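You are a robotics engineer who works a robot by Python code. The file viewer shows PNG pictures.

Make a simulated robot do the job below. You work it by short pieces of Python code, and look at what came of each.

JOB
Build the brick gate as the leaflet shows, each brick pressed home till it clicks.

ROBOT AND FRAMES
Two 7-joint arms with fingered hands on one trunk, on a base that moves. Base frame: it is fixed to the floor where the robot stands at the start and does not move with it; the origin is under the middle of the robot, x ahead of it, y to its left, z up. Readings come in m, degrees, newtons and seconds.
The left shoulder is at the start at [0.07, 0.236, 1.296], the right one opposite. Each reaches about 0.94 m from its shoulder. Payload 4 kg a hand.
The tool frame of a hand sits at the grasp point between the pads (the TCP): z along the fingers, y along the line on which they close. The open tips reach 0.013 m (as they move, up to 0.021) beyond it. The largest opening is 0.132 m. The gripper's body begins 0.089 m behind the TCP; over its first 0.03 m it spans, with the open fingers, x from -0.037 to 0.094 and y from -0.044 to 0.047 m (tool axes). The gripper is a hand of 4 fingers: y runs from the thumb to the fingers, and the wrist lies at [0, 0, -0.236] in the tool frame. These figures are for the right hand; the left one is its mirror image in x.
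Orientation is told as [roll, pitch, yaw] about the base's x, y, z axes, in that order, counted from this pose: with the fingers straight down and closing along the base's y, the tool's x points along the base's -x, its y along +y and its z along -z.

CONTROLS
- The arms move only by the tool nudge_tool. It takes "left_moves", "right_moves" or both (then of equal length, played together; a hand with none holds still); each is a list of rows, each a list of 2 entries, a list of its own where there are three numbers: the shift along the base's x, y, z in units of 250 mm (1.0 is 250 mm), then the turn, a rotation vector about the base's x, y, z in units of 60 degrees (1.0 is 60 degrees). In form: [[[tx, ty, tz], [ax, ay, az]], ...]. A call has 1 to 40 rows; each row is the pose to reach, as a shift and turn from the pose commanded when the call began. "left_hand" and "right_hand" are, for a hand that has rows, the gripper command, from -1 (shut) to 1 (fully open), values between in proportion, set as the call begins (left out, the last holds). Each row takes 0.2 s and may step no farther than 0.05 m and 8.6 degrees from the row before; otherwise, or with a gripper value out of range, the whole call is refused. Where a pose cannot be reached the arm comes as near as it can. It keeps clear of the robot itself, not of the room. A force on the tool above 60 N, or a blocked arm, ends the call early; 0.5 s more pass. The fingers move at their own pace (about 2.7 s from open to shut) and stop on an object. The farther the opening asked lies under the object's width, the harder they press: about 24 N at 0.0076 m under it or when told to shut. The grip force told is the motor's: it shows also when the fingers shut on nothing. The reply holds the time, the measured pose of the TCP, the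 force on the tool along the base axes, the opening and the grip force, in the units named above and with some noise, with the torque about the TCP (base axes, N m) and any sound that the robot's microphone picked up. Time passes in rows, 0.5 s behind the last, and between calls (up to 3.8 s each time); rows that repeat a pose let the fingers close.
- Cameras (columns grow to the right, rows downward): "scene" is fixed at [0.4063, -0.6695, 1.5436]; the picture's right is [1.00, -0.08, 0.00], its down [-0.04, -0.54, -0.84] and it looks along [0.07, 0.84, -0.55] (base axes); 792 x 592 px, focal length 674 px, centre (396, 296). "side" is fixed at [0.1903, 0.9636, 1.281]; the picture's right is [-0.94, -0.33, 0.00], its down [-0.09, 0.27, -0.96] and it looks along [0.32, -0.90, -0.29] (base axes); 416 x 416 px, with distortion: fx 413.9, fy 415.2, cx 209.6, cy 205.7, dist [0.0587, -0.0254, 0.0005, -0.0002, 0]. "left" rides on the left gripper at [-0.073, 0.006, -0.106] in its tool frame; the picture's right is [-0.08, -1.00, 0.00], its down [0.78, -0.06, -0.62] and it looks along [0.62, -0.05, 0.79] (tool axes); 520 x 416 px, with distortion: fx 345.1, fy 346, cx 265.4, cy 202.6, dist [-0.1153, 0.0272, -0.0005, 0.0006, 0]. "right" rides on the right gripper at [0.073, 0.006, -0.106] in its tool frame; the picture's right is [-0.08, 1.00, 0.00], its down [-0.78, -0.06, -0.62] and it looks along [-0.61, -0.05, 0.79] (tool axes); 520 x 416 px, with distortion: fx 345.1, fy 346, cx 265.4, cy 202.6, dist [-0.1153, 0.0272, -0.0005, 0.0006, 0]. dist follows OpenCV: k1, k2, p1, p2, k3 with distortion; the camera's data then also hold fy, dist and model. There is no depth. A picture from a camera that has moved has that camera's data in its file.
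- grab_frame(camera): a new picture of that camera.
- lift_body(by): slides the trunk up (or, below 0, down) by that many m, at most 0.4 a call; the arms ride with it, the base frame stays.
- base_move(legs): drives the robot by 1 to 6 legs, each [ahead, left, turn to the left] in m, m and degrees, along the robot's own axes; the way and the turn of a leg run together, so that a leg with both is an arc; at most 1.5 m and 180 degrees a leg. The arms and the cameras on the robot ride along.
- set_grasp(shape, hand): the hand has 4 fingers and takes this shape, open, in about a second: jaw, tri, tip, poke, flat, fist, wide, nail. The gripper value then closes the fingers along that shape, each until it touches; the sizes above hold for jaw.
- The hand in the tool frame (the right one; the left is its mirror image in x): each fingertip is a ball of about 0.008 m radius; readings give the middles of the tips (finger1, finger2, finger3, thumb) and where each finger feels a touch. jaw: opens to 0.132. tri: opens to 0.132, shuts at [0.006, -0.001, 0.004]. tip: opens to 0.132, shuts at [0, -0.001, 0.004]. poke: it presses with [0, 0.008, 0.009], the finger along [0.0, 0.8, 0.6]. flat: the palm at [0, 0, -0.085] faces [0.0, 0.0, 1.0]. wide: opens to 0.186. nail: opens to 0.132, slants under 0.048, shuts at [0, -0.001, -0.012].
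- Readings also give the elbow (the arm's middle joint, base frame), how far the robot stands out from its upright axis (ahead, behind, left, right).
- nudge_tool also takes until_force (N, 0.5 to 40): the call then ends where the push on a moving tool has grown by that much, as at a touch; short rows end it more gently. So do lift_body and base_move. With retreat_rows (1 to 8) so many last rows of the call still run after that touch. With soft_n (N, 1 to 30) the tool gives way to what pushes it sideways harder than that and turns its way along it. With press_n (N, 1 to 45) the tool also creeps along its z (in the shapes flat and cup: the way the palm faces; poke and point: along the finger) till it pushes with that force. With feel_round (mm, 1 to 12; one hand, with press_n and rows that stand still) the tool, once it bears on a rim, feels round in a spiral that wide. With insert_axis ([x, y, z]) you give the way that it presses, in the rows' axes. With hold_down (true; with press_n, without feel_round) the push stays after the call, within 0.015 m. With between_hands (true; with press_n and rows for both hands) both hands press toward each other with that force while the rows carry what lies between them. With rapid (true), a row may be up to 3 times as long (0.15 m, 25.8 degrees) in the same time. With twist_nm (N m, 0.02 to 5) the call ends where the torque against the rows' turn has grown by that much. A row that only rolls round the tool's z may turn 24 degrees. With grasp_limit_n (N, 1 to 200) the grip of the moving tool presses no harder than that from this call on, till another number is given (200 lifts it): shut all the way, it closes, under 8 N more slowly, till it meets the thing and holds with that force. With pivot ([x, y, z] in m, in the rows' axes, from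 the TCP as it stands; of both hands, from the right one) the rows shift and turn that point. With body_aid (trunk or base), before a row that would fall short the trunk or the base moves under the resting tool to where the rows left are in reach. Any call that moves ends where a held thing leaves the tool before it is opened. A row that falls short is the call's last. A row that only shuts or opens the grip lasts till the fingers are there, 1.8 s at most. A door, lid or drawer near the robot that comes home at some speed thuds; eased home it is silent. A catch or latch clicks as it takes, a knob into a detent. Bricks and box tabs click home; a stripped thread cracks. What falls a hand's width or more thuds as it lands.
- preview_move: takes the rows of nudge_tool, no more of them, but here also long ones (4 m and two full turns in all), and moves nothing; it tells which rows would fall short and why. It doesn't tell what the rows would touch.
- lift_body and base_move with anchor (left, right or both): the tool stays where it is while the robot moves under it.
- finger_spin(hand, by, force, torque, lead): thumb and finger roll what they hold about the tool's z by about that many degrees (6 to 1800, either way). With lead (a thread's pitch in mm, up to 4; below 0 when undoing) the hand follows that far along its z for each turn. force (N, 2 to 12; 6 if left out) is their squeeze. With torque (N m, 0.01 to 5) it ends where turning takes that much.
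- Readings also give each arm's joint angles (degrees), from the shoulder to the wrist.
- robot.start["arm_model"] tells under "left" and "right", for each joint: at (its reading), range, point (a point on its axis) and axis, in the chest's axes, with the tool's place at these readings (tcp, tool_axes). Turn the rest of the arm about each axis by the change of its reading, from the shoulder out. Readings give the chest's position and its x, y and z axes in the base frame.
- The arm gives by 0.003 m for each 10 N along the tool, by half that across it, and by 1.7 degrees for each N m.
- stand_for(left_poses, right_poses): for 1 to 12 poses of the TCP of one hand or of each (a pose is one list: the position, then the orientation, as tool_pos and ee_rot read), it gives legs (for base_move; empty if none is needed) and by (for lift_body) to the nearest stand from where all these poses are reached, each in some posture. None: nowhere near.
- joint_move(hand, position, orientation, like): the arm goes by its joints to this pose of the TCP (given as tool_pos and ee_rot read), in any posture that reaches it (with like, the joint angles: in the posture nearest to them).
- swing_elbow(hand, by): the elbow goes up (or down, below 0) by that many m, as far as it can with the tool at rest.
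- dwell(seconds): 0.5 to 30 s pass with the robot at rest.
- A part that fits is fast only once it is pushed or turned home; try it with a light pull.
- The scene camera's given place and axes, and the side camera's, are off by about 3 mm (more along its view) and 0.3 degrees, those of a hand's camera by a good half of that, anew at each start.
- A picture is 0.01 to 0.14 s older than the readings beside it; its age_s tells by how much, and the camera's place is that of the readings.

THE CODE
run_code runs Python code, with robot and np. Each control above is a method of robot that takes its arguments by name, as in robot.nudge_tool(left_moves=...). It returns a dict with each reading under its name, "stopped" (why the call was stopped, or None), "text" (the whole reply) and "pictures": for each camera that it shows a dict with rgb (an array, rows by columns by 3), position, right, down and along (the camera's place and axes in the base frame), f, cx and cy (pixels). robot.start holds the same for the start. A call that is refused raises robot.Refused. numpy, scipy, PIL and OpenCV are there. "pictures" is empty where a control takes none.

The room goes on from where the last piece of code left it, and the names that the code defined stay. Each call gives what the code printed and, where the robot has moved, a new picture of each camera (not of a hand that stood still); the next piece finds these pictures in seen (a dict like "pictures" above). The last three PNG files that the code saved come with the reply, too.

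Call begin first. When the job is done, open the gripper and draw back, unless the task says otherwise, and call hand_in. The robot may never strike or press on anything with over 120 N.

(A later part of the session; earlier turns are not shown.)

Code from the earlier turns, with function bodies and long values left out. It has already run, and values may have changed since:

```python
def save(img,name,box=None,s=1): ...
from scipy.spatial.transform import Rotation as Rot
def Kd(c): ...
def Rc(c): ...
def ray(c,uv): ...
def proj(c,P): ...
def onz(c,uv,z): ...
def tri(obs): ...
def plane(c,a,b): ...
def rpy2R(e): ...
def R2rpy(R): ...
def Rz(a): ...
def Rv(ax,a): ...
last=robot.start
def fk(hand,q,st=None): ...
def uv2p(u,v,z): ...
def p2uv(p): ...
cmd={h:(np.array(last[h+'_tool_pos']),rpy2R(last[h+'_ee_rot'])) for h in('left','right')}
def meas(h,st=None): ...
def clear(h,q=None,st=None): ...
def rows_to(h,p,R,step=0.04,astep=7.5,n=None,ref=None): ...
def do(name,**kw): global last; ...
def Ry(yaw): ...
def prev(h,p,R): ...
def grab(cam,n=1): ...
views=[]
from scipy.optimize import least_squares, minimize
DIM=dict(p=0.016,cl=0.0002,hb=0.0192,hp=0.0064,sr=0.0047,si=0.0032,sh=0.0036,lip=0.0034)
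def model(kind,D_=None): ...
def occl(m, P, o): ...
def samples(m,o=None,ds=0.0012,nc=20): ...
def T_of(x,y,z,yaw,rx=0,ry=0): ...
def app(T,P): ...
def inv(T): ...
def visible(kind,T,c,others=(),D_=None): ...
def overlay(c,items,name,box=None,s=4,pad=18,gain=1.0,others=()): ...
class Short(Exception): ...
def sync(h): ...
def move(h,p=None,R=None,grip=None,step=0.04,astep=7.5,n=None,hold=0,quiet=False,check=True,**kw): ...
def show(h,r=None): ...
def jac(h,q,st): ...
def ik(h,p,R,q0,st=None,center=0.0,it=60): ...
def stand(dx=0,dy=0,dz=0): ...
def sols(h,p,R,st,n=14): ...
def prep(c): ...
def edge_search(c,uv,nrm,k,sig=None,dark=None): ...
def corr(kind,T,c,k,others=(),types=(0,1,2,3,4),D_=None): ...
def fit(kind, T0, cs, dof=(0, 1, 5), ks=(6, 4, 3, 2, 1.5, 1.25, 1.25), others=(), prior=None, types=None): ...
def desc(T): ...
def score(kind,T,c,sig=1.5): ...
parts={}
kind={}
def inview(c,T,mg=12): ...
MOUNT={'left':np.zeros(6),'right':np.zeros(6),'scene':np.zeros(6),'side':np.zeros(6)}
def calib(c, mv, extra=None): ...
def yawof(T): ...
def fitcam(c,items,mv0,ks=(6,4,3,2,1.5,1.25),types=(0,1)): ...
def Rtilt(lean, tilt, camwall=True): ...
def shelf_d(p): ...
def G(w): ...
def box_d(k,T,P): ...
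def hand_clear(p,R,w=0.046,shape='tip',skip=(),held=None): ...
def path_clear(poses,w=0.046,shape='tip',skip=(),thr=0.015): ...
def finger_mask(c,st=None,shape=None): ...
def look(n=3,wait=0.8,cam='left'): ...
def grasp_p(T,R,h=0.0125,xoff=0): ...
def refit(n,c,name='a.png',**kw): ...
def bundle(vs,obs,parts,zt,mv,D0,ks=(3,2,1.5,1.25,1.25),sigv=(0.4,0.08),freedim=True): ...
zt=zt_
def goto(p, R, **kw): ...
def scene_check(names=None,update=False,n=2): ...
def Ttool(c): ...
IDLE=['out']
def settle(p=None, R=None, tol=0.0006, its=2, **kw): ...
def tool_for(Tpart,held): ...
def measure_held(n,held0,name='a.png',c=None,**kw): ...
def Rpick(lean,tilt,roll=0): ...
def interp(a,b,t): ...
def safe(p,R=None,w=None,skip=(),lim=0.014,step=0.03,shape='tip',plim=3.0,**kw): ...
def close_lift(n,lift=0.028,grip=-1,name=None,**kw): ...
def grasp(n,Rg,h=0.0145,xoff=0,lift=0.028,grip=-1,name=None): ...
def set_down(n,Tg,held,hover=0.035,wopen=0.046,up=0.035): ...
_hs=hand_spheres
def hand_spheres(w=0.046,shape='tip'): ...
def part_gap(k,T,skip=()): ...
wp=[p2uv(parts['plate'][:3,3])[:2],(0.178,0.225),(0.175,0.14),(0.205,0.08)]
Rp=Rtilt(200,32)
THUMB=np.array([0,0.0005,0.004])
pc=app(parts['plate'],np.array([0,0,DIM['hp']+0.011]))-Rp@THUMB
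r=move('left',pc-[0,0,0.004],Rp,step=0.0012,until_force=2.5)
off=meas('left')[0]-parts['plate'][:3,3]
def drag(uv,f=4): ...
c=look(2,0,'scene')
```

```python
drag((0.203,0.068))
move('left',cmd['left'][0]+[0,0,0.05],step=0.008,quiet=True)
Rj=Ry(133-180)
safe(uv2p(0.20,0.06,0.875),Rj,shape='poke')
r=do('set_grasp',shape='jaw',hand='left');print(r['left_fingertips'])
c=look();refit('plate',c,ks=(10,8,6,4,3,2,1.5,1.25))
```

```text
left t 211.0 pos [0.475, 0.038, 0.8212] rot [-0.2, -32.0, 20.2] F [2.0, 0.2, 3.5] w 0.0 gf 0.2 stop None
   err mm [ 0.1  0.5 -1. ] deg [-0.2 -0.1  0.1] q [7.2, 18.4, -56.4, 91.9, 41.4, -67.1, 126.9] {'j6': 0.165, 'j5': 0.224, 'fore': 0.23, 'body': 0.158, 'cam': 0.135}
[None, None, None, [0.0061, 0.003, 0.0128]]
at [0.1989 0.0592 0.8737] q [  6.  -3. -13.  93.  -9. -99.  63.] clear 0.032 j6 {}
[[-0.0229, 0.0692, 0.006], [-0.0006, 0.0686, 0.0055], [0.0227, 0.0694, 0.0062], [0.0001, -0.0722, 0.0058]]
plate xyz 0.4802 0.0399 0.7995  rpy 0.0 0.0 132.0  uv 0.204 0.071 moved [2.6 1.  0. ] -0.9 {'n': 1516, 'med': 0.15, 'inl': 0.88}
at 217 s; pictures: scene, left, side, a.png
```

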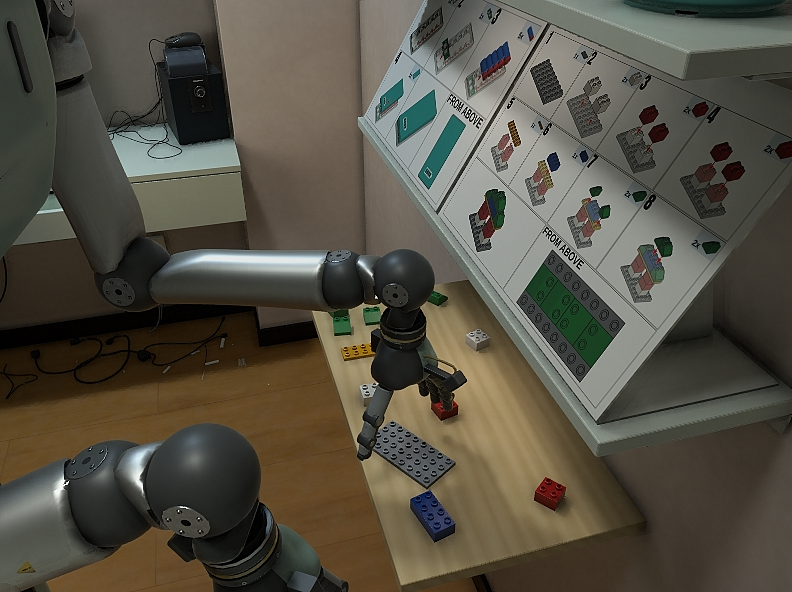

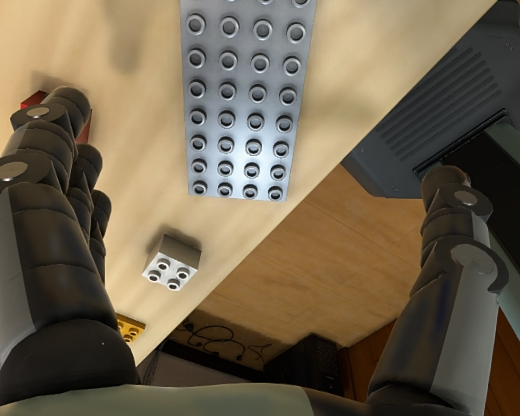

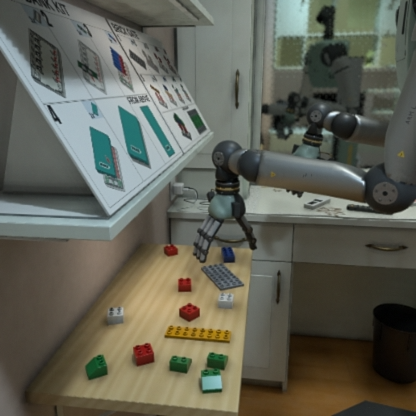

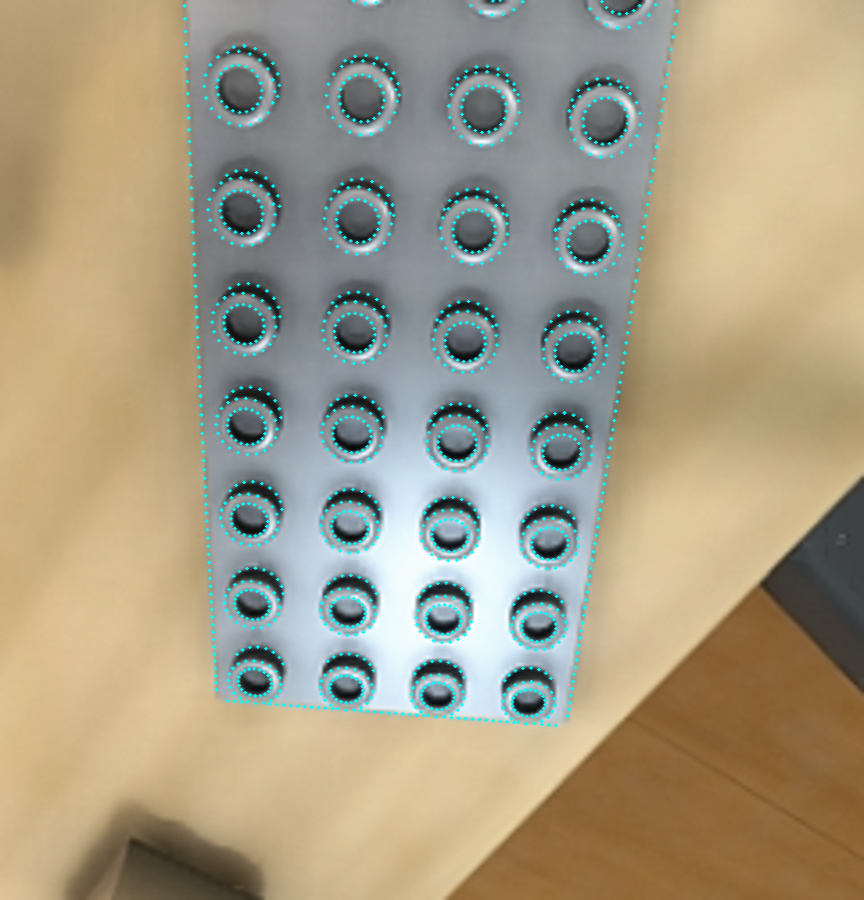

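```python
PIT=DIM['p'];HP=DIM['hp'];HB=DIM['hb']
def slot(Tp,x,z,yaw=0): return Tp@T_of(x*PIT,0,z,yaw)
IDLE[0]='in';Told=parts['plate'].copy()
for u,v,a in ((0.2,0.058,101.4),(0.2,0.058,92),(0.198,0.058,88),(0.195,0.058,92)):
    Tp=T_of(*uv2p(u,v,zt),a);parts['plate']=Tp;o=[]
    for x in(-2,2):
        R_=Ry(a-180);p_=grasp_p(slot(Tp,x,HP),R_,h=0.0145);o.append({k:round(v*1000) for k,v in hand_clear(p_,R_,0.04).items() if v<0.02})
    print(u,v,a,{n:v for n,v in part_gap('p48',Tp,('plate',)).items() if v<40},o)
parts['plate']=Told
Rj=Ry(yawof(Told)-180);pj=app(Told,np.zeros(3))-Rj@np.array([0,0.001,0]);pj[2]=0.8155
move('left',grip=G(0.078),hold=3,quiet=True)
print(path_clear([cmd['left'],(pj,Rj)],w=0.078,shape='jaw',skip=('plate',)))
move('left',pj+[0,0,0.012],Rj,step=0.015,quiet=True);print(settle())
r=move('left',pj-[0,0,0.004],Rj,step=0.0012,until_force=2.0);print(r['left_fingertips'],r.get('left_touch'),clear('left'))
```

```text
0.2 0.058 101.4 {'blue': 20} [{'plate': 1, 'table': 12}, {'r2': -2, 'plate': 1, 'table': 12}]
0.2 0.058 92 {'blue': 17} [{'plate': 1, 'table': 12}, {'r2': 8, 'plate': 1, 'table': 12}]
0.198 0.058 88 {'blue': 13, 'r2': 37} [{'plate': 1, 'table': 12}, {'r2': 16, 'plate': 1, 'table': 12}]
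0.195 0.058 92 {'blue': 12} [{'plate': 1, 'table': 12}, {'r2': 13, 'plate': 1, 'table': 12}]
{}
[-1.   1.8 -1. ]
left t 225.0 pos [0.4789, 0.0404, 0.816] rot [0.0, -0.2, -47.8] F [0.2, -0.4, -0.1] w 0.0783 gf 0.1 stop stopped in row 13 (left hand): the force on the tool changed by as much as was asked; the commanded pose now lies on the row's line, as far along as the tool got
   >> ["stopped in row 13 (left hand): the force on the tool changed by as much as was asked; the commanded pose now lies on the row's line, as far along as the tool got"]
   err mm [-0.6  1.2  4.5] deg [-0.1 -0.1  0.2] q [7.7, -1.8, -12.5, 81.7, -8.1, -89.4, 61.9] {'j6': 0.041, 'j5': 0.09, 'fore': 0.11, 'body': 0.071, 'cam': 0.158}
[[-0.0227, 0.047, 0.0047], [-0.0006, 0.0466, 0.0045], [0.0226, 0.0469, 0.0054], [-0.0001, -0.0479, 0.0046]] None {'j6': 0.041, 'j5': 0.09, 'fore': 0.11, 'body': 0.071, 'cam': 0.158}
at 225 s; pictures: scene, left, side
```

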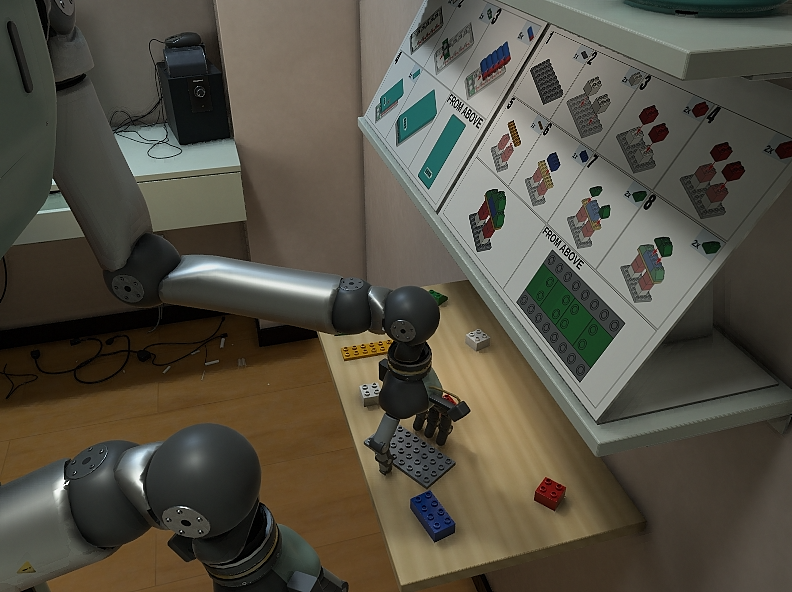

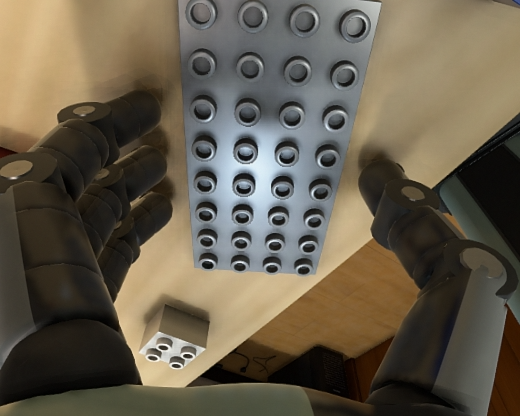

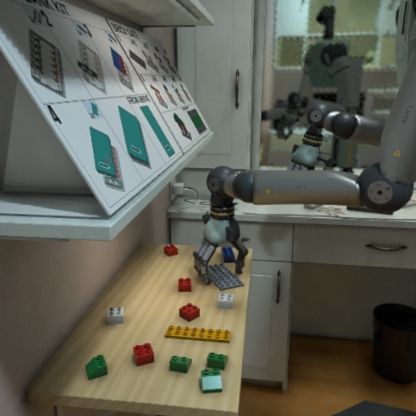

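```python
r=move('left',grip=-1,hold=10,grasp_limit_n=6);print(r['left_fingertips'],r.get('left_touch'))
hp_=inv(Ttool({'tool':meas('left')}))@parts['plate']
Tp=T_of(*uv2p(0.199,0.058,zt),90.5);pd,Rd=tool_for(Tp,hp_);pd[2]=cmd['left'][0][2]
if r['left_gripper_width']>0.052:
    r=move('left',pd,Rd,step=0.003,astep=3);print(r.get('left_touch'))
    parts['plate']=Tp
    c=look();refit('plate',c,ks=(10,8,6,4,3,2,1.5,1.25))
```

```text
left t 228.2 pos [0.4788, 0.0402, 0.8165] rot [-0.1, -0.2, -47.8] F [0.2, 0.6, 0.7] w 0.057 gf 4.6 stop None
   err mm [-0.1 -0.2  0.5] deg [-0.1  0.1 -0. ] q [7.8, -1.8, -12.4, 81.7, -8.2, -89.4, 61.8] {'j6': 0.04, 'j5': 0.089, 'fore': 0.109, 'body': 0.07, 'cam': 0.157}
[[-0.0243, 0.034, 0.0054], [0.0001, 0.0351, 0.0056], [0.0224, 0.035, 0.0056], [0.0, -0.0399, 0.003]] [[-0.0233, 0.0292, 0.0089], [0.0003, 0.0291, 0.0091], [0.0231, 0.0294, 0.0091], [-0.0002, -0.0348, 0.0091]]
left t 231.4 pos [0.4681, 0.035, 0.8179] rot [-0.1, -0.4, -88.9] F [-0.8, -0.5, 4.2] w 0.0531 gf 5.0 stop None
   err mm [0.4 1.3 1.9] deg [-0.2 -0.   0.4] q [7.6, -1.7, -10.0, 82.2, -27.0, -90.0, 37.0] {'j6': 0.047, 'j5': 0.085, 'fore': 0.105, 'body': 0.075, 'cam': 0.175}
[[-0.0233, 0.0291, 0.0103], [0.0009, 0.0284, 0.0102], [0.0234, 0.0274, 0.0096], [0.0013, -0.0344, 0.0093]]
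plate xyz 0.4661 0.0304 0.7995  rpy 0.0 0.0 91.3  uv 0.197 0.055 moved [-2.4 -2.1  0. ] 0.8 {'n': 872, 'med': 0.17, 'inl': 0.78}
at 232 s; pictures: scene, left, side, a.png
```

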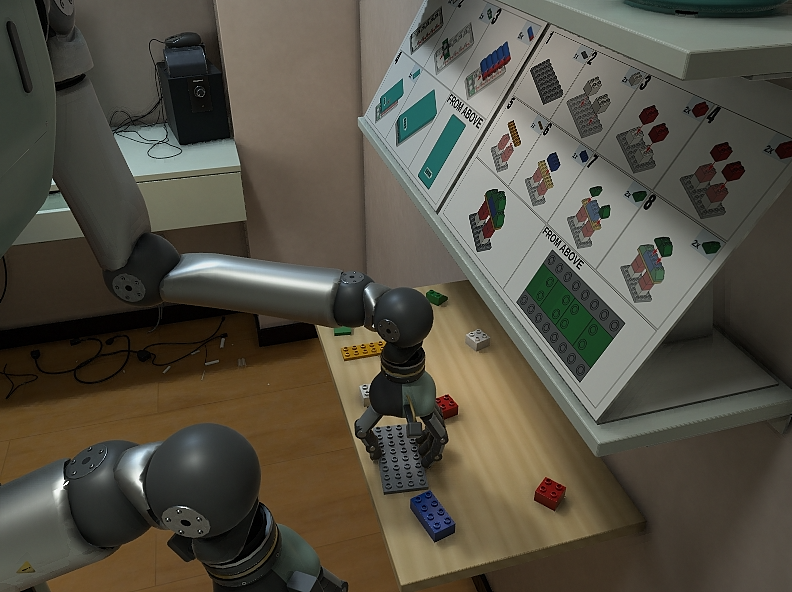

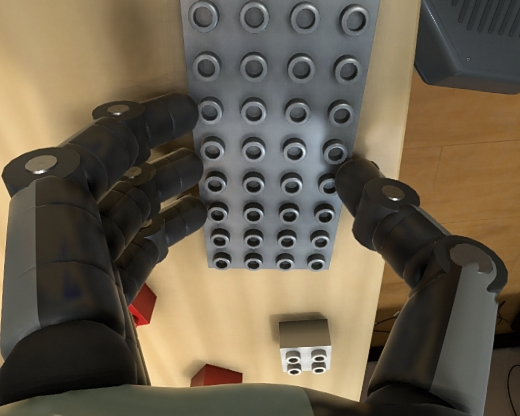

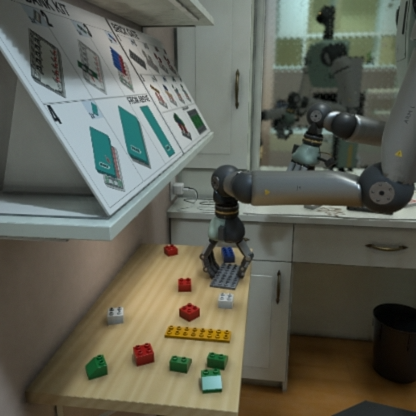

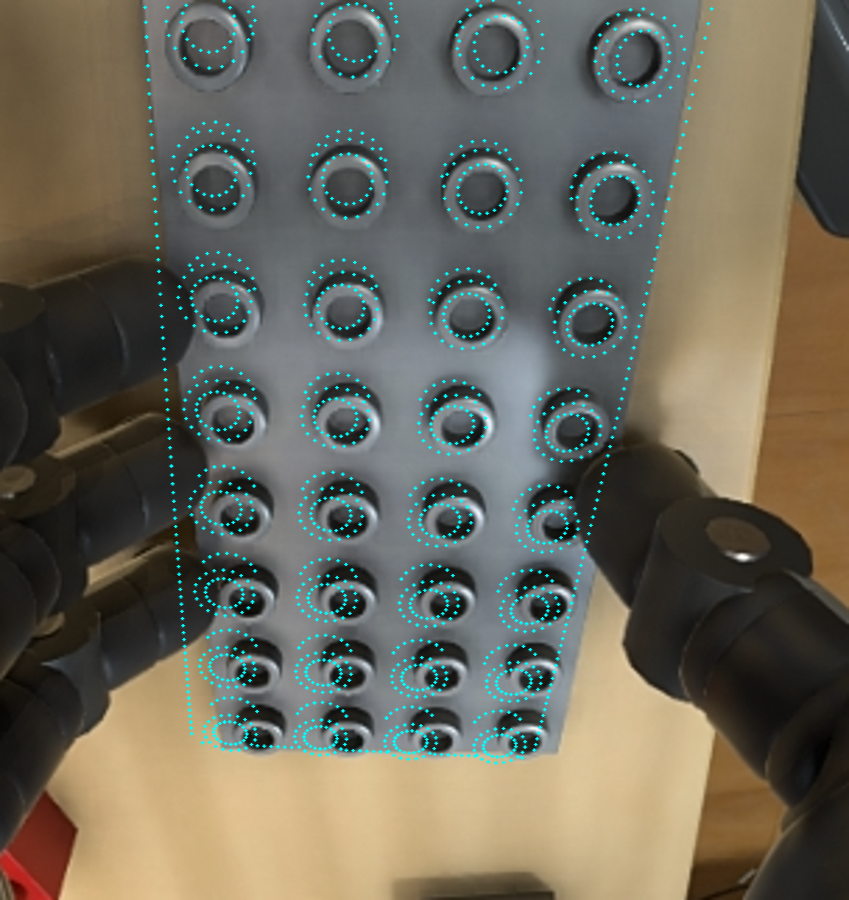

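```python
move('left',grip=G(0.08),hold=5,grasp_limit_n=200,quiet=True)
move('left',cmd['left'][0]+[0,0,0.04],step=0.01,quiet=True)
def quality(k,T,c,others=()):
    P,Tg,ty,vis=visible(k,T,c,others);i,q,n,w=corr(k,T,c,1.5,others)
    if len(i)==0: return 0
    r=((proj(c,app(T,P[i]))-q)*n).sum(1);return float((w*np.exp(-0.5*(r/0.4)**2)).sum())
def rfit(k,T0,c,dof=(0,1,5),others=(),spread=(2.5,3),n=7,**kw):
    best=None;rg=np.random.default_rng(1)
    for i in range(n):
        T=T0.copy()
        if i: T[:2,3]+=rg.normal(0,spread[0]/1000,2);T[:3,:3]=Rz(spread[1]*(-1)**i*(1+(i>4)))@T[:3,:3]
        T,inf=fit(k,T,[c],dof=dof,others=others,**kw);q=quality(k,T,c,others)
        if best is None or q>best[0]: best=(q,T,inf)
    best[2]['q']=round(best[0]);return best[1],best[2]
def refit(n,c,name='a.png',**kw):
    T,inf=rfit(kind[n],parts[n],c,**kw);print(n,desc(T),'moved',((T-parts[n])[:3,3]*1000).round(1),round(yawof(T)-yawof(parts[n]),1),inf);parts[n]=T
    if name: overlay(c,[(kind[n],T)],name,s=None,pad=50)
    return T
c=look();refit('plate',c);print(part_gap('p48',parts['plate'],('plate',)))
```

```text
plate xyz 0.4645 0.0326 0.7995  rpy 0.0 0.0 93.3  uv 0.200 0.054 moved [-1.7  2.2  0. ] 2.0 {'n': 1614, 'med': 0.12, 'inl': 0.9, 'q': 700}
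{'blue': 17, 'r1': 147, 'r2': 45, 'r3': 119, 'yel': 179, 'w2': 222, 'r4': 275, 'g2': 339, 'g3': 278, 'g4': 254, 'g1': 310, 'w1': 55}
at 237 s; pictures: scene, left, side, a.png
```

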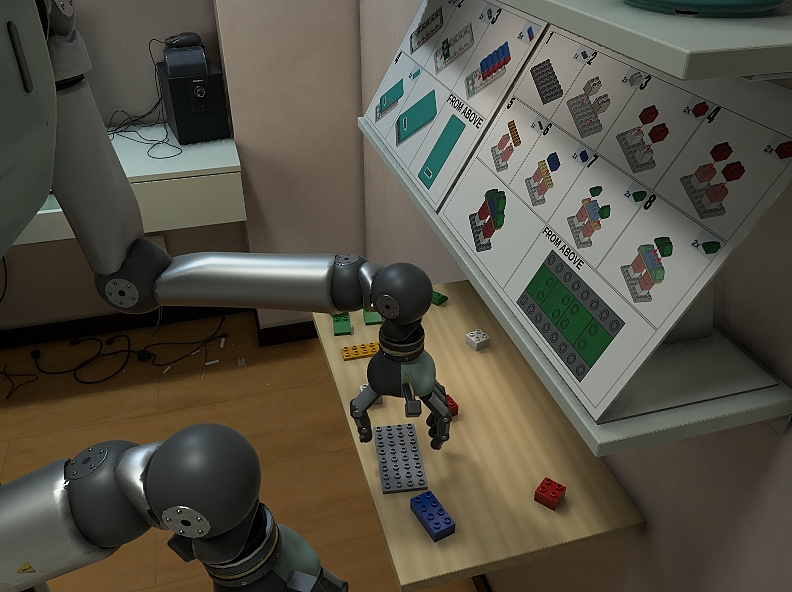

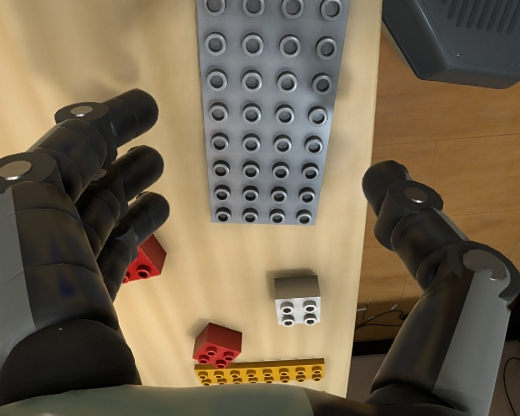

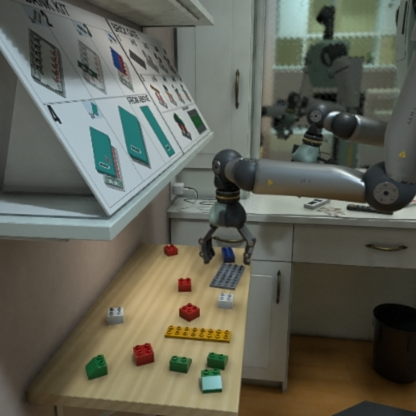

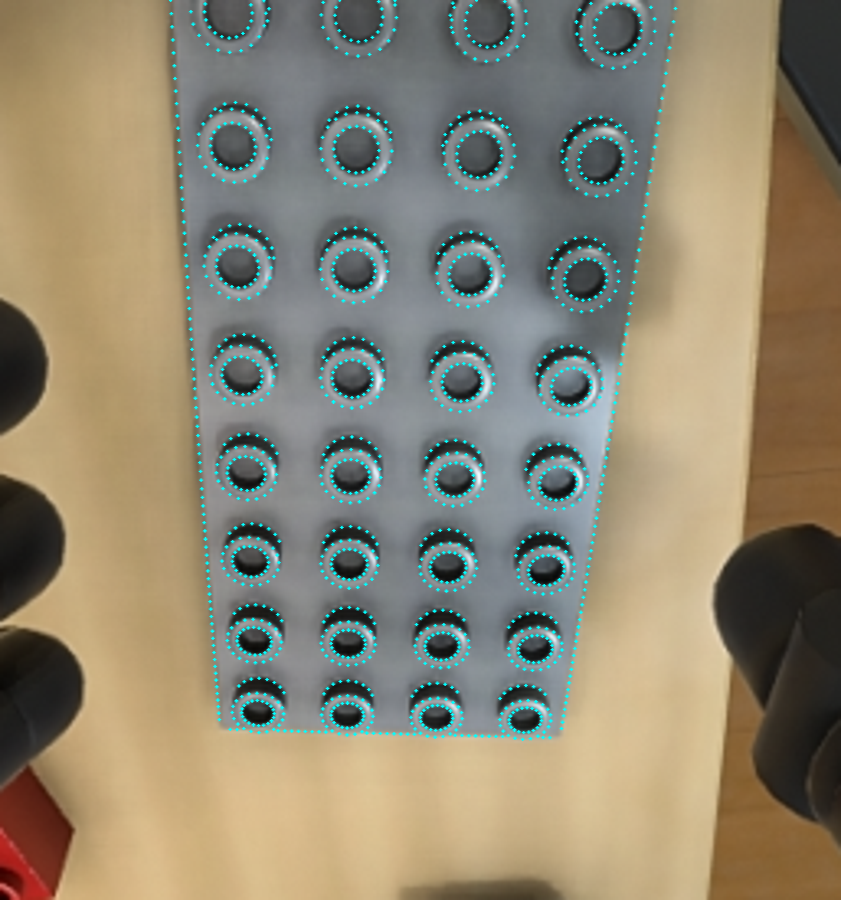

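```python
safe(uv2p(0.30,0.045,0.865),Ry(-78.6),shape='jaw')
r=do('set_grasp',shape='tip',hand='left');move('left',grip=G(0.046),hold=6,quiet=True)
def upright(n,yaw_near,step=90):
    y=yawof(parts[n]);y+=step*round((yaw_near-y)/step);return Ry(y)
IDLE[0]='out'
Rg=upright('w1',-78.6);pg=grasp_p(parts['w1'],Rg,h=0.015)
safe(pg+[0,0,0.025],Rg,skip=('w1',))
c=look();refit('w1',c,name=None)
Rg=upright('w1',-78.6)
IDLE[0]='in';print(hand_clear(grasp_p(parts['w1'],Rg,h=0.015),Rg,skip=('w1',)))
```

```text
at [0.3015 0.0433 0.8634] q [ -0.  -4.   6.  99. -27. -99.  31.] clear 0.047 j6 {}
at [0.3393 0.0453 0.8426] q [ -1.  -3.  11.  97. -28. -96.  26.] clear 0.049 j6 {}
w1 xyz 0.4296 0.1662 0.7995  rpy 0.0 0.0 11.0  uv 0.338 0.046 moved [-0.9  0.2  0. ] -0.0 {'n': 332, 'med': 0.14, 'inl': 0.91, 'q': 179}
{'blue': np.float64(0.16292321777716062), 'r1': np.float64(0.22839712151348934), 'r2': np.float64(0.013940780337083812), 'plate': np.float64(0.05359624414272273), 'r3': np.float64(0.005179790617459353), 'yel': np.float64(0.07736560715468749), 'w2': np.float64(0.11088029758940393), 'r4': np.float64(0.15590710690045093), 'g2': np.float64(0.21537644240866596), 'g3': np.float64(0.1692393381830773), 'g4': np.float64(0.15529762178123135), 'g1': np.float64(0.20270684556486218), 'w1': np.float64(0.04188750356744161), 'wall': np.float64(0.18905390203704137), 'table': np.float64(0.006500000000000013), 'shelf': 0.057157877433181015}
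at 246 s; pictures: scene, left, side
```

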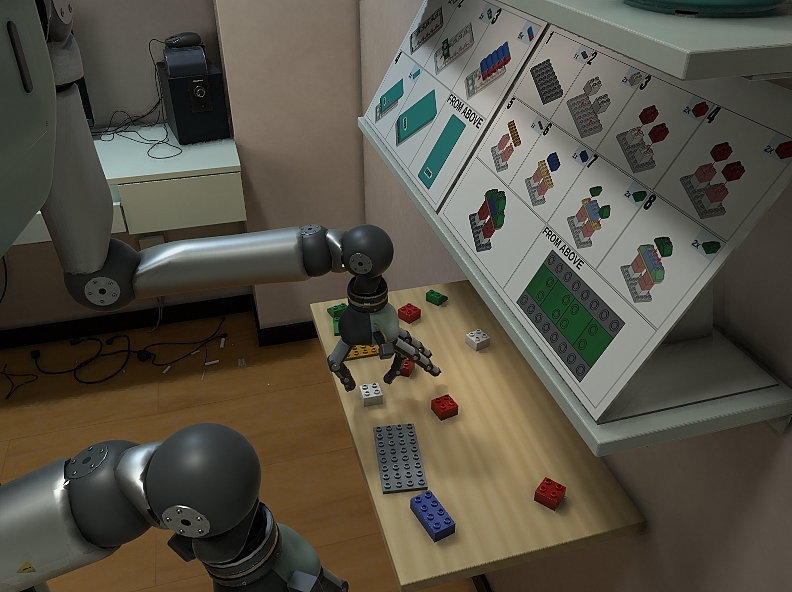

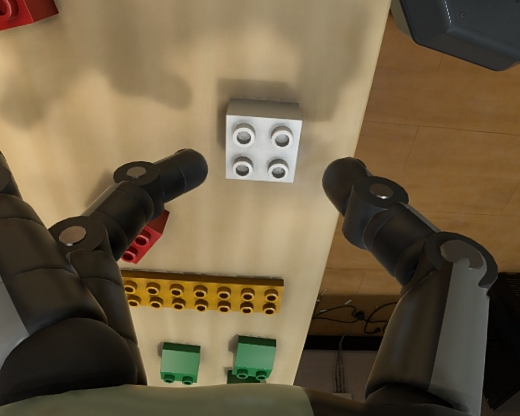

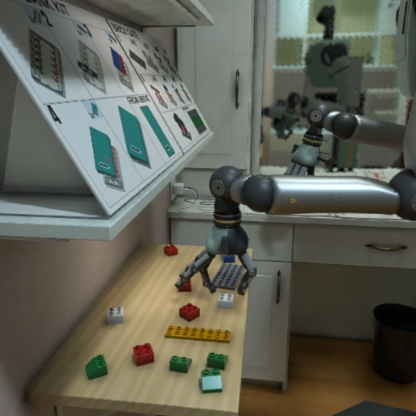

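```python
held=grasp('w1',Rg,h=0.015,lift=0.03)
SH=DIM['sh']
built={'plate':np.eye(4)}   # part -> pose in the plate's frame
def set_gate(Tp):
    for n,Tr in built.items(): parts[n]=Tp@Tr
def fit_gate(c,T0,others=(),dof=(0,1,2,5),ks=(5,4,3,2,1.5,1.25,1.25),names=None):
    T=T0.copy();dof=list(dof);names=names or list(built);Ps={n:app(built[n],samples(model(kind[n]))[0]) for n in names}
    def upd(T,x):
        v=np.zeros(6);v[dof]=x;T2=T.copy();T2[:3,3]+=v[:3]/1000;T2[:3,:3]=Rot.from_rotvec(np.radians(v[3:])).as_matrix()@T[:3,:3];return T2
    for k in ks:
        C={n:corr(kind[n],T@built[n],c,k,list(others)+[(kind[m],T@built[m]) for m in built if m!=n],(0,1) if k>3.5 else (0,1,2,3,4)) for n in names}
        def res(x):
            T2=upd(T,x);o=[((proj(c,app(T2,Ps[n][i]))-q)*nn).sum(1)*w for n,(i,q,nn,w) in C.items() if len(i)]
            return np.concatenate(o+[[(T2[2,3]-zt)*1000*0.5]])
        s=least_squares(res,np.zeros(len(dof)),loss='cauchy',f_scale=max(0.3,k/4));T=upd(T,s.x)
    r=res(s.x);return T,dict(n=len(r),med=round(float(np.median(np.abs(r))),2),inl=round(float(np.mean(np.abs(r)<0.4)),2))
def near_yaw(Tr,Tnow_rel,n):
    step={'b22':90,'sl':360}.get(kind[n],180);d=yawof(Tnow_rel)-yawof(Tr);return Tr@T_of(0,0,0,step*round(d/step))
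def relative(n,Tr,held,name='a.png',wait=0.8):
    c=look(3,wait);Th,inf=fit(kind[n],Ttool(c)@held,[c],dof=range(6),ks=(5,4,3,2,1.5,1.25,1.25))
    Tp,inf2=fit_gate(c,parts['plate'],[(kind[n],Th)]);Tt=Tp@near_yaw(Tr,inv(Tp)@Th,n);E=inv(Tt)@Th
    Ep=Tp[:3,:3].T@(Th[:3,3]-Tt[:3,3])*1000;ang=np.degrees(Rot.from_matrix(Tp[:3,:3].T@Th[:3,:3]@Tt[:3,:3].T@Tp[:3,:3]).as_rotvec())
    h=inv(Ttool(c))@Th
    print('off (plate axes) mm',Ep.round(2),'deg',ang.round(1),'| in-hand change',((h-held)[:3,3]*1000).round(1),inf['inl'],'| gate moved',((Tp-parts['plate'])[:3,3]*1000).round(1),round(yawof(Tp)-yawof(parts['plate']),1),inf2)
    if name: overlay(c,[(kind[n],Th)]+[(kind[m],Tp@built[m]) for m in built],name,s=3.5,box=(130,40,400,330))
    Tp2=Tp.copy();Tp2[2,3]=zt;set_gate(Tp2)
    return dict(c=c,Th=Th,Tt=Tt,Tp=Tp,held=h,off=Ep,ang=ang)
Tr=T_of(-2*PIT,0,HP,0)
Tt=parts['plate']@near_yaw(Tr,inv(parts['plate'])@Ttool({'tool':meas('left')})@held,'w1')
pd,Rd=tool_for(Tt,held)
safe(pd+[0,0,0.025],Rd)
move('left',pd+[0,0,SH+0.005],Rd,step=0.006,quiet=True);print(settle())
m=relative('w1',Tr,held)
```

```text
grasp clearance {'r2': 13.9, 'r3': 5.2, 'table': 6.5}
settled [-0.1  0.5 -0.1]
w 0.0285 gf 23.7 F [-0.1, 0.0, 0.2] [[-0.0225, 0.0863, 0.0], [-0.0007, 0.0206, 0.0042], [0.0226, 0.0855, -0.0001], [-0.0002, -0.0211, 0.0031]] [None, [0.0003, 0.0159, 0.0034], None, [-0.0005, -0.0148, 0.0027]]
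held w1 xyz 0.4282 0.1655 0.8292  rpy 0.3 1.1 11.1  uv 0.337 0.045 {'n': 278, 'med': 0.1, 'inl': 0.99} in tool [-1.1  0.2 17.3] change [-0.5 -0.8 -1.8] [ 1.1  0.3 -0. ]
at [0.171  0.0511 0.845 ] q [  7.  -3. -14.  87. -22. -94.  38.] clear 0.046 j6 {}
[ 0.  -0.   0.6]
off (plate axes) mm [-1.06  0.81  9.83] deg [ 0.3 -0.2  0.5] | in-hand change [-0.  -1.   1.1] 0.97 | gate moved [-0.3  0.7 -1.2] 0.0 {'n': 1255, 'med': 0.1, 'inl': 0.96}
at 259 s; pictures: scene, left, side, a.png
```

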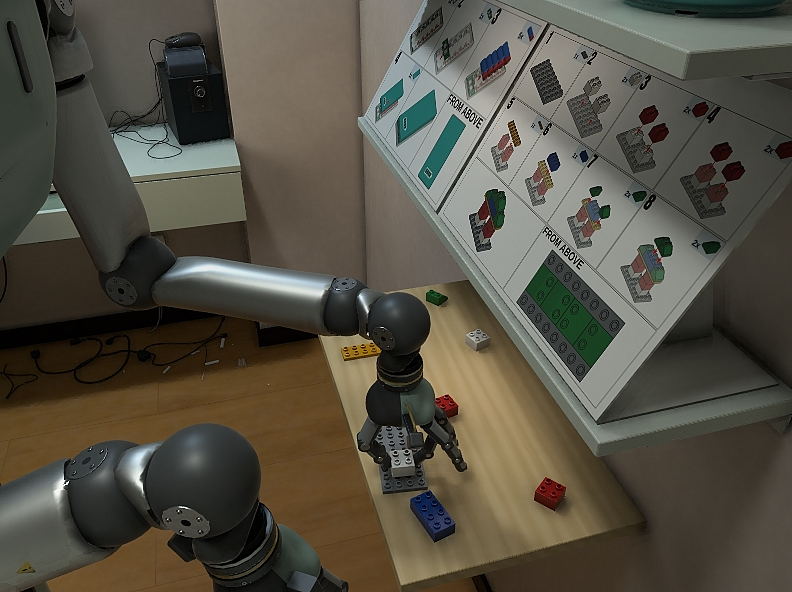

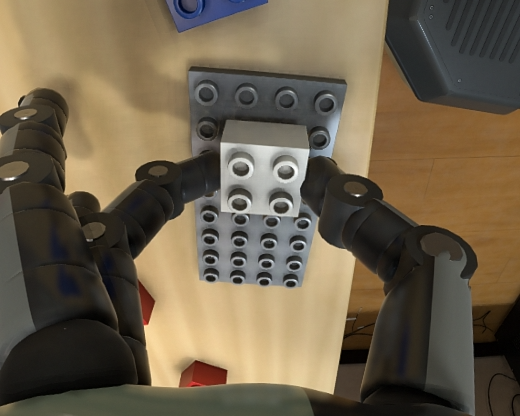

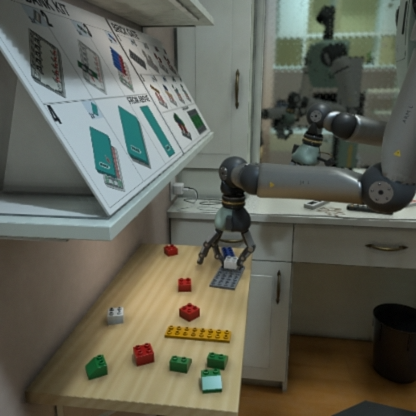

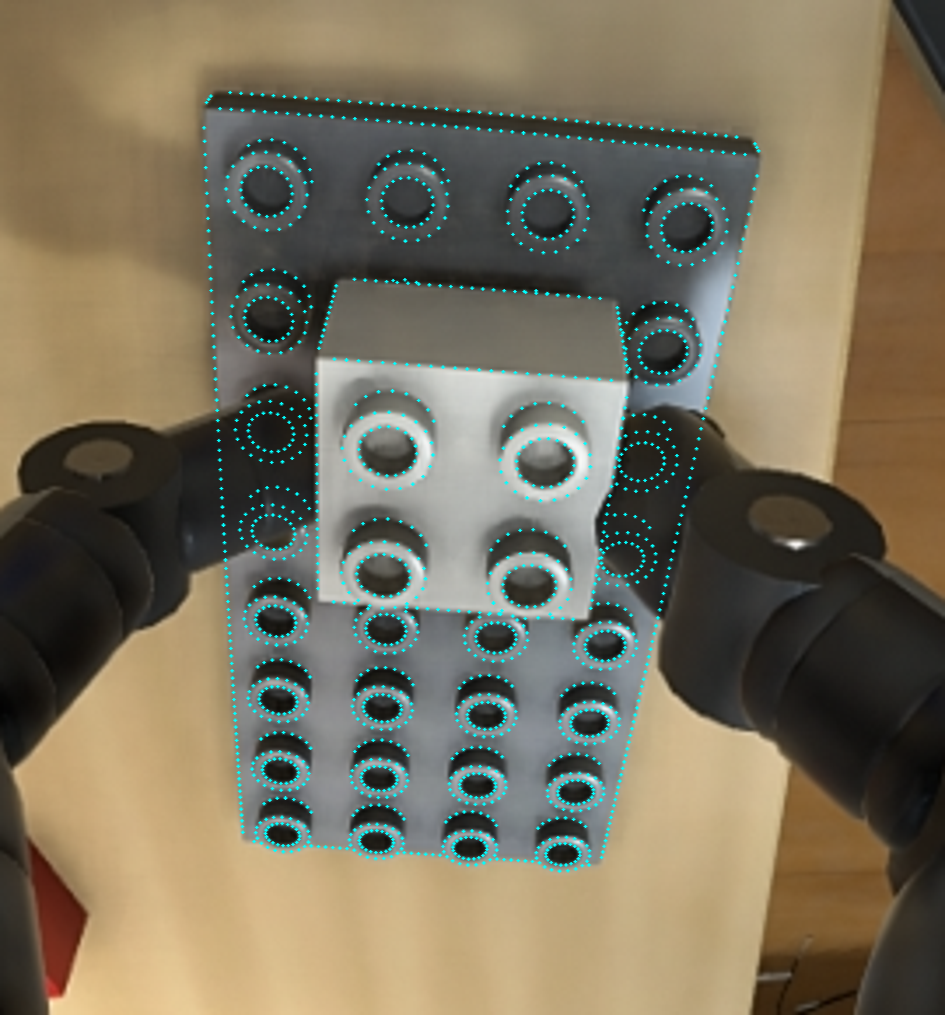

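```python
def correct(m,z,rot=True,gain=1.0):
    # shift the commanded pose so that the held part comes to z (m) straight over its seat
    Tt=m['Tt'].copy();Tt[2,3]+=z;Th=m['Th']
    dR=Tt[:3,:3]@Th[:3,:3].T if rot else np.eye(3)
    if rot=='yaw': dR=Rz(yawof(Tt)-yawof(Th))
    p,R=cmd['left'];pm=m['c']['tool'][0]
    dp=(Tt[:3,3]+dR@(pm-Th[:3,3]))-pm;dp[:2]*=gain
    move('left',p+dp,dR@R,step=0.002,astep=1,hold=2,quiet=True,check=False,until_force=3)
    print('  asked',(dp*1000).round(2),'got',((meas('left')[0]-pm)*1000).round(2),last['left_force'],last['stopped'] and 'TOUCH')
held=m['held']
correct(m,SH+0.002)
m=relative('w1',Tr,held)
```

```text
asked [ 0.65  1.16 -3.63] got [ 0.2  1.3 -4.1] [-0.4, 0.2, -0.2] None
off (plate axes) mm [ 0.94 -0.22  6.43] deg [-0.6  0.2 -0.1] | in-hand change [ 1.1  1.7 -1.9] 0.97 | gate moved [1.2 0.3 0.2] -0.1 {'n': 1275, 'med': 0.09, 'inl': 0.96}
at 261 s; pictures: scene, left, side, a.png
```

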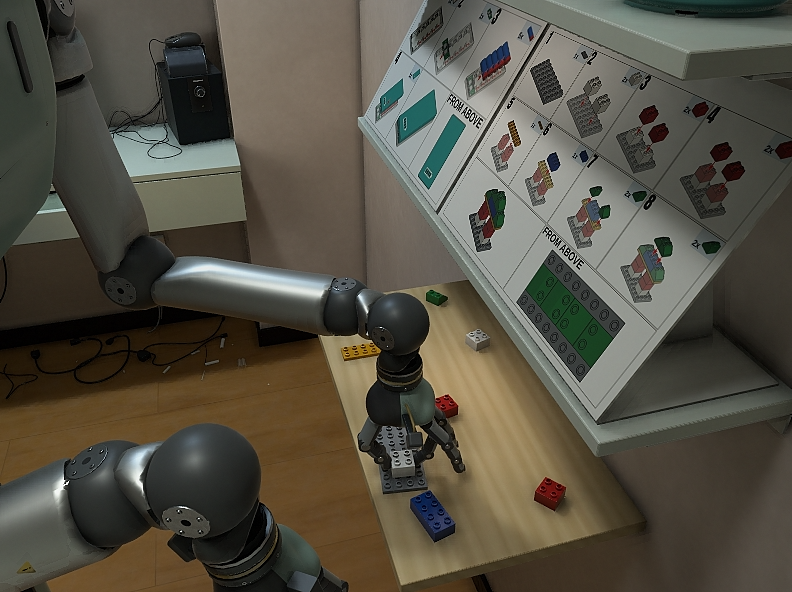

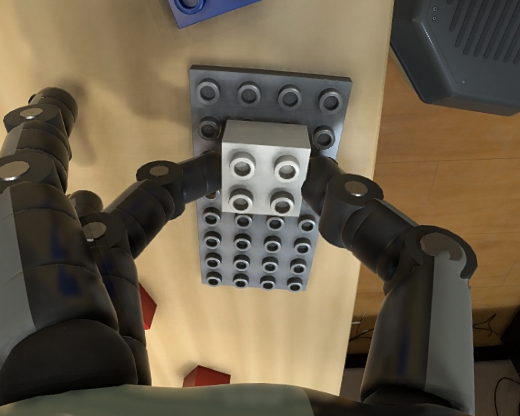

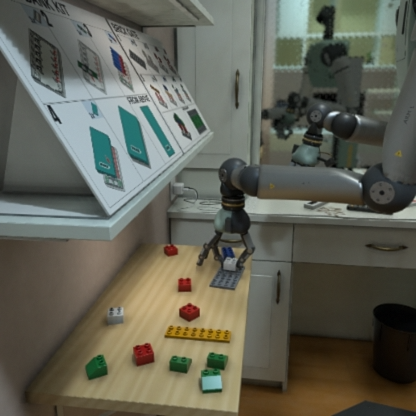

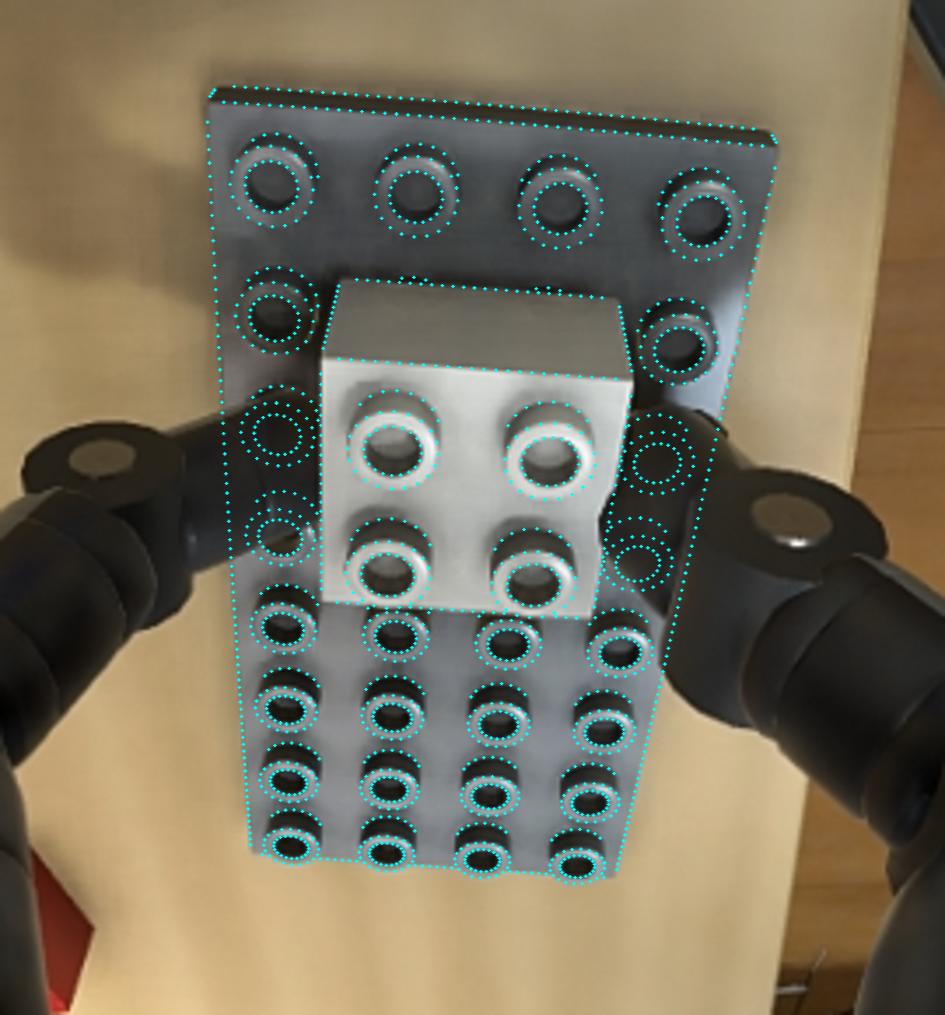

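```python
o=[]
for v in views[7:]+[m['c']]:
    p,R=v['tool'];cp,cR=v['raw'];o.append(np.r_[R.T@(cp-p)*1000,(cR@R)[2]]);print(o[-1].round(3))
o=np.array(o);print(o.mean(0),o.std(0))
def incam(c,T):
    Tc=np.eye(4);Tc[:3,:3]=Rc(c).T;Tc[:3,3]=c['position'];return inv(Tc)@T
for i in range(3):
    m=relative('w1',Tr,m['held'],None,wait=0.5);print(incam(m['c'],m['Th'])[:3,3]*1000,incam(m['c'],m['Tt'])[:3,3]*1000,last['left_tool_pos'],last['left_fingertips'][1::2])
```

```text
[ -73.257    5.055 -104.846    0.615   -0.049    0.787]
[ -71.333    5.685 -106.589    0.617   -0.05     0.786]
[ -71.869    5.948 -107.431    0.615   -0.049    0.787]
[ -73.975    4.974 -106.742    0.616   -0.048    0.786]
[ -74.082    4.916 -106.771    0.615   -0.048    0.787]
[ -72.843    6.683 -106.688    0.614   -0.046    0.788]
[ -72.176    7.012 -106.914    0.613   -0.048    0.788]
[ -71.684    6.902 -107.089    0.614   -0.05     0.788]
[ -72.6523    5.8969 -106.6339    0.6149   -0.0484    0.7871] [0.9819 0.8248 0.7205 0.001  0.0012 0.0008]
off (plate axes) mm [ 0.96 -0.22  6.42] deg [-0.6  0.2 -0.1] | in-hand change [ 0. -0.  0.] 0.97 | gate moved [-0.  -0.   0.2] -0.0 {'n': 1274, 'med': 0.1, 'inl': 0.96}
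[ -0.7095 -19.4141 144.9118] [ -0.2682 -24.0809 149.4085] [0.466, 0.0028, 0.8287] [[-0.0007, 0.0206, 0.0042], [0.0002, -0.0225, 0.0025]]
off (plate axes) mm [ 0.97 -0.21  6.41] deg [-0.6  0.2 -0.1] | in-hand change [-0.   0.  -0.1] 0.97 | gate moved [ 0.  -0.   0.2] 0.0 {'n': 1275, 'med': 0.1, 'inl': 0.96}
[ -0.7139 -19.4157 144.9059] [ -0.284  -24.0853 149.3902] [0.466, 0.0028, 0.8286] [[-0.0007, 0.0206, 0.0042], [0.0002, -0.0225, 0.0025]]
off (plate axes) mm [ 0.98 -0.21  6.4 ] deg [-0.6  0.2 -0.1] | in-hand change [ 0. -0.  0.] 0.97 | gate moved [ 0.  -0.   0.2] -0.0 {'n': 1273, 'med': 0.1, 'inl': 0.96}
[ -0.7108 -19.4152 144.9183] [ -0.284  -24.0864 149.3857] [0.466, 0.0028, 0.8286] [[-0.0007, 0.0206, 0.0042], [0.0002, -0.0225, 0.0025]]
at 263 s; pictures: scene, side
```

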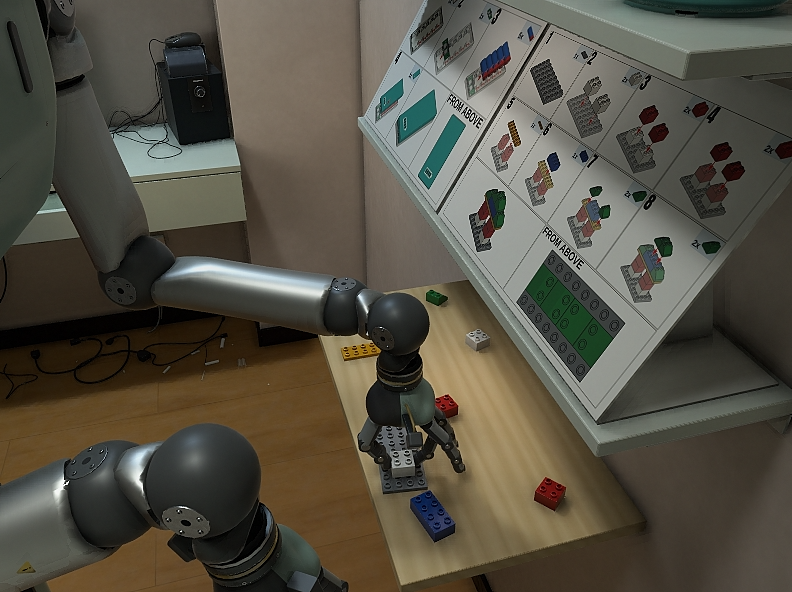

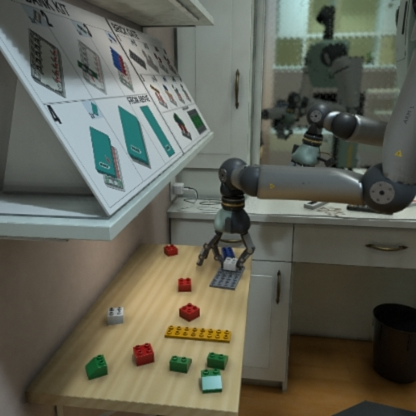

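```python
Ms=[v['raw'][1]@v['tool'][1] for v in views[7:]];U_,S_,Vt_=np.linalg.svd(np.mean(Ms,0));CAMR=U_@Vt_;CAMP=np.array([-0.073,0.006,-0.106])
def look(n=3,wait=0.8,cam='left'):
    if wait: do('dwell',seconds=wait)
    c=grab(cam,n); prep(c); c=calib(c,MOUNT[cam])
    if cam=='left':
        cp,cR=c['raw'];R=cR.T@CAMR;c['tool']=(cp-R@CAMP,R);c['mask']=finger_mask(c)
    return c
def settle(*a,**k): return None
def correct(m,z,rot=True,gain=1.0):
    Tt=m['Tt'].copy();Tt[2,3]+=z;Th=m['Th']
    dR=Tt[:3,:3]@Th[:3,:3].T if rot else np.eye(3)
    if rot=='yaw': dR=Rz(yawof(Tt)-yawof(Th))
    p,R=cmd['left'];pm=m['c']['tool'][0]
    dp=(Tt[:3,3]+dR@(pm-Th[:3,3]))-pm;dp[:2]*=gain
    move('left',p+dp,dR@R,step=0.002,astep=1,hold=2,quiet=True,check=False,until_force=4)
    print('  asked (plate axes)',(m['Tp'][:3,:3].T@dp*1000).round(2),last['left_force'],last['stopped'] and 'TOUCH')
m=relative('w1',Tr,m['held'],None,wait=0.5)
for i in range(2):
    correct(m,SH+0.0018,rot=False)
    m=relative('w1',Tr,m['held'],None)
```

```text
off (plate axes) mm [ 0.95 -0.2   6.42] deg [-0.6  0.2 -0. ] | in-hand change [-1.2 -0.6  1.1] 0.98 | gate moved [-0.   0.   0.2] -0.0 {'n': 1269, 'med': 0.1, 'inl': 0.96}
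  asked (plate axes) [-0.95  0.2  -0.41] [0.2, 0.0, -1.1] None
off (plate axes) mm [-0.37  0.08  6.64] deg [-0.7  0.2 -0. ] | in-hand change [-0.  0. -0.] 0.98 | gate moved [-0.5 -0.8 -0.4] -0.0 {'n': 1269, 'med': 0.09, 'inl': 0.96}
  asked (plate axes) [ 0.37 -0.08 -0.64] [0.5, 0.5, 0.3] None
off (plate axes) mm [0.33 0.11 5.84] deg [-0.7  0.1 -0. ] | in-hand change [ 0. -0. -0.] 0.98 | gate moved [-0.5  0.  -0.4] 0.0 {'n': 1269, 'med': 0.1, 'inl': 0.95}
at 266 s; pictures: scene, side
```

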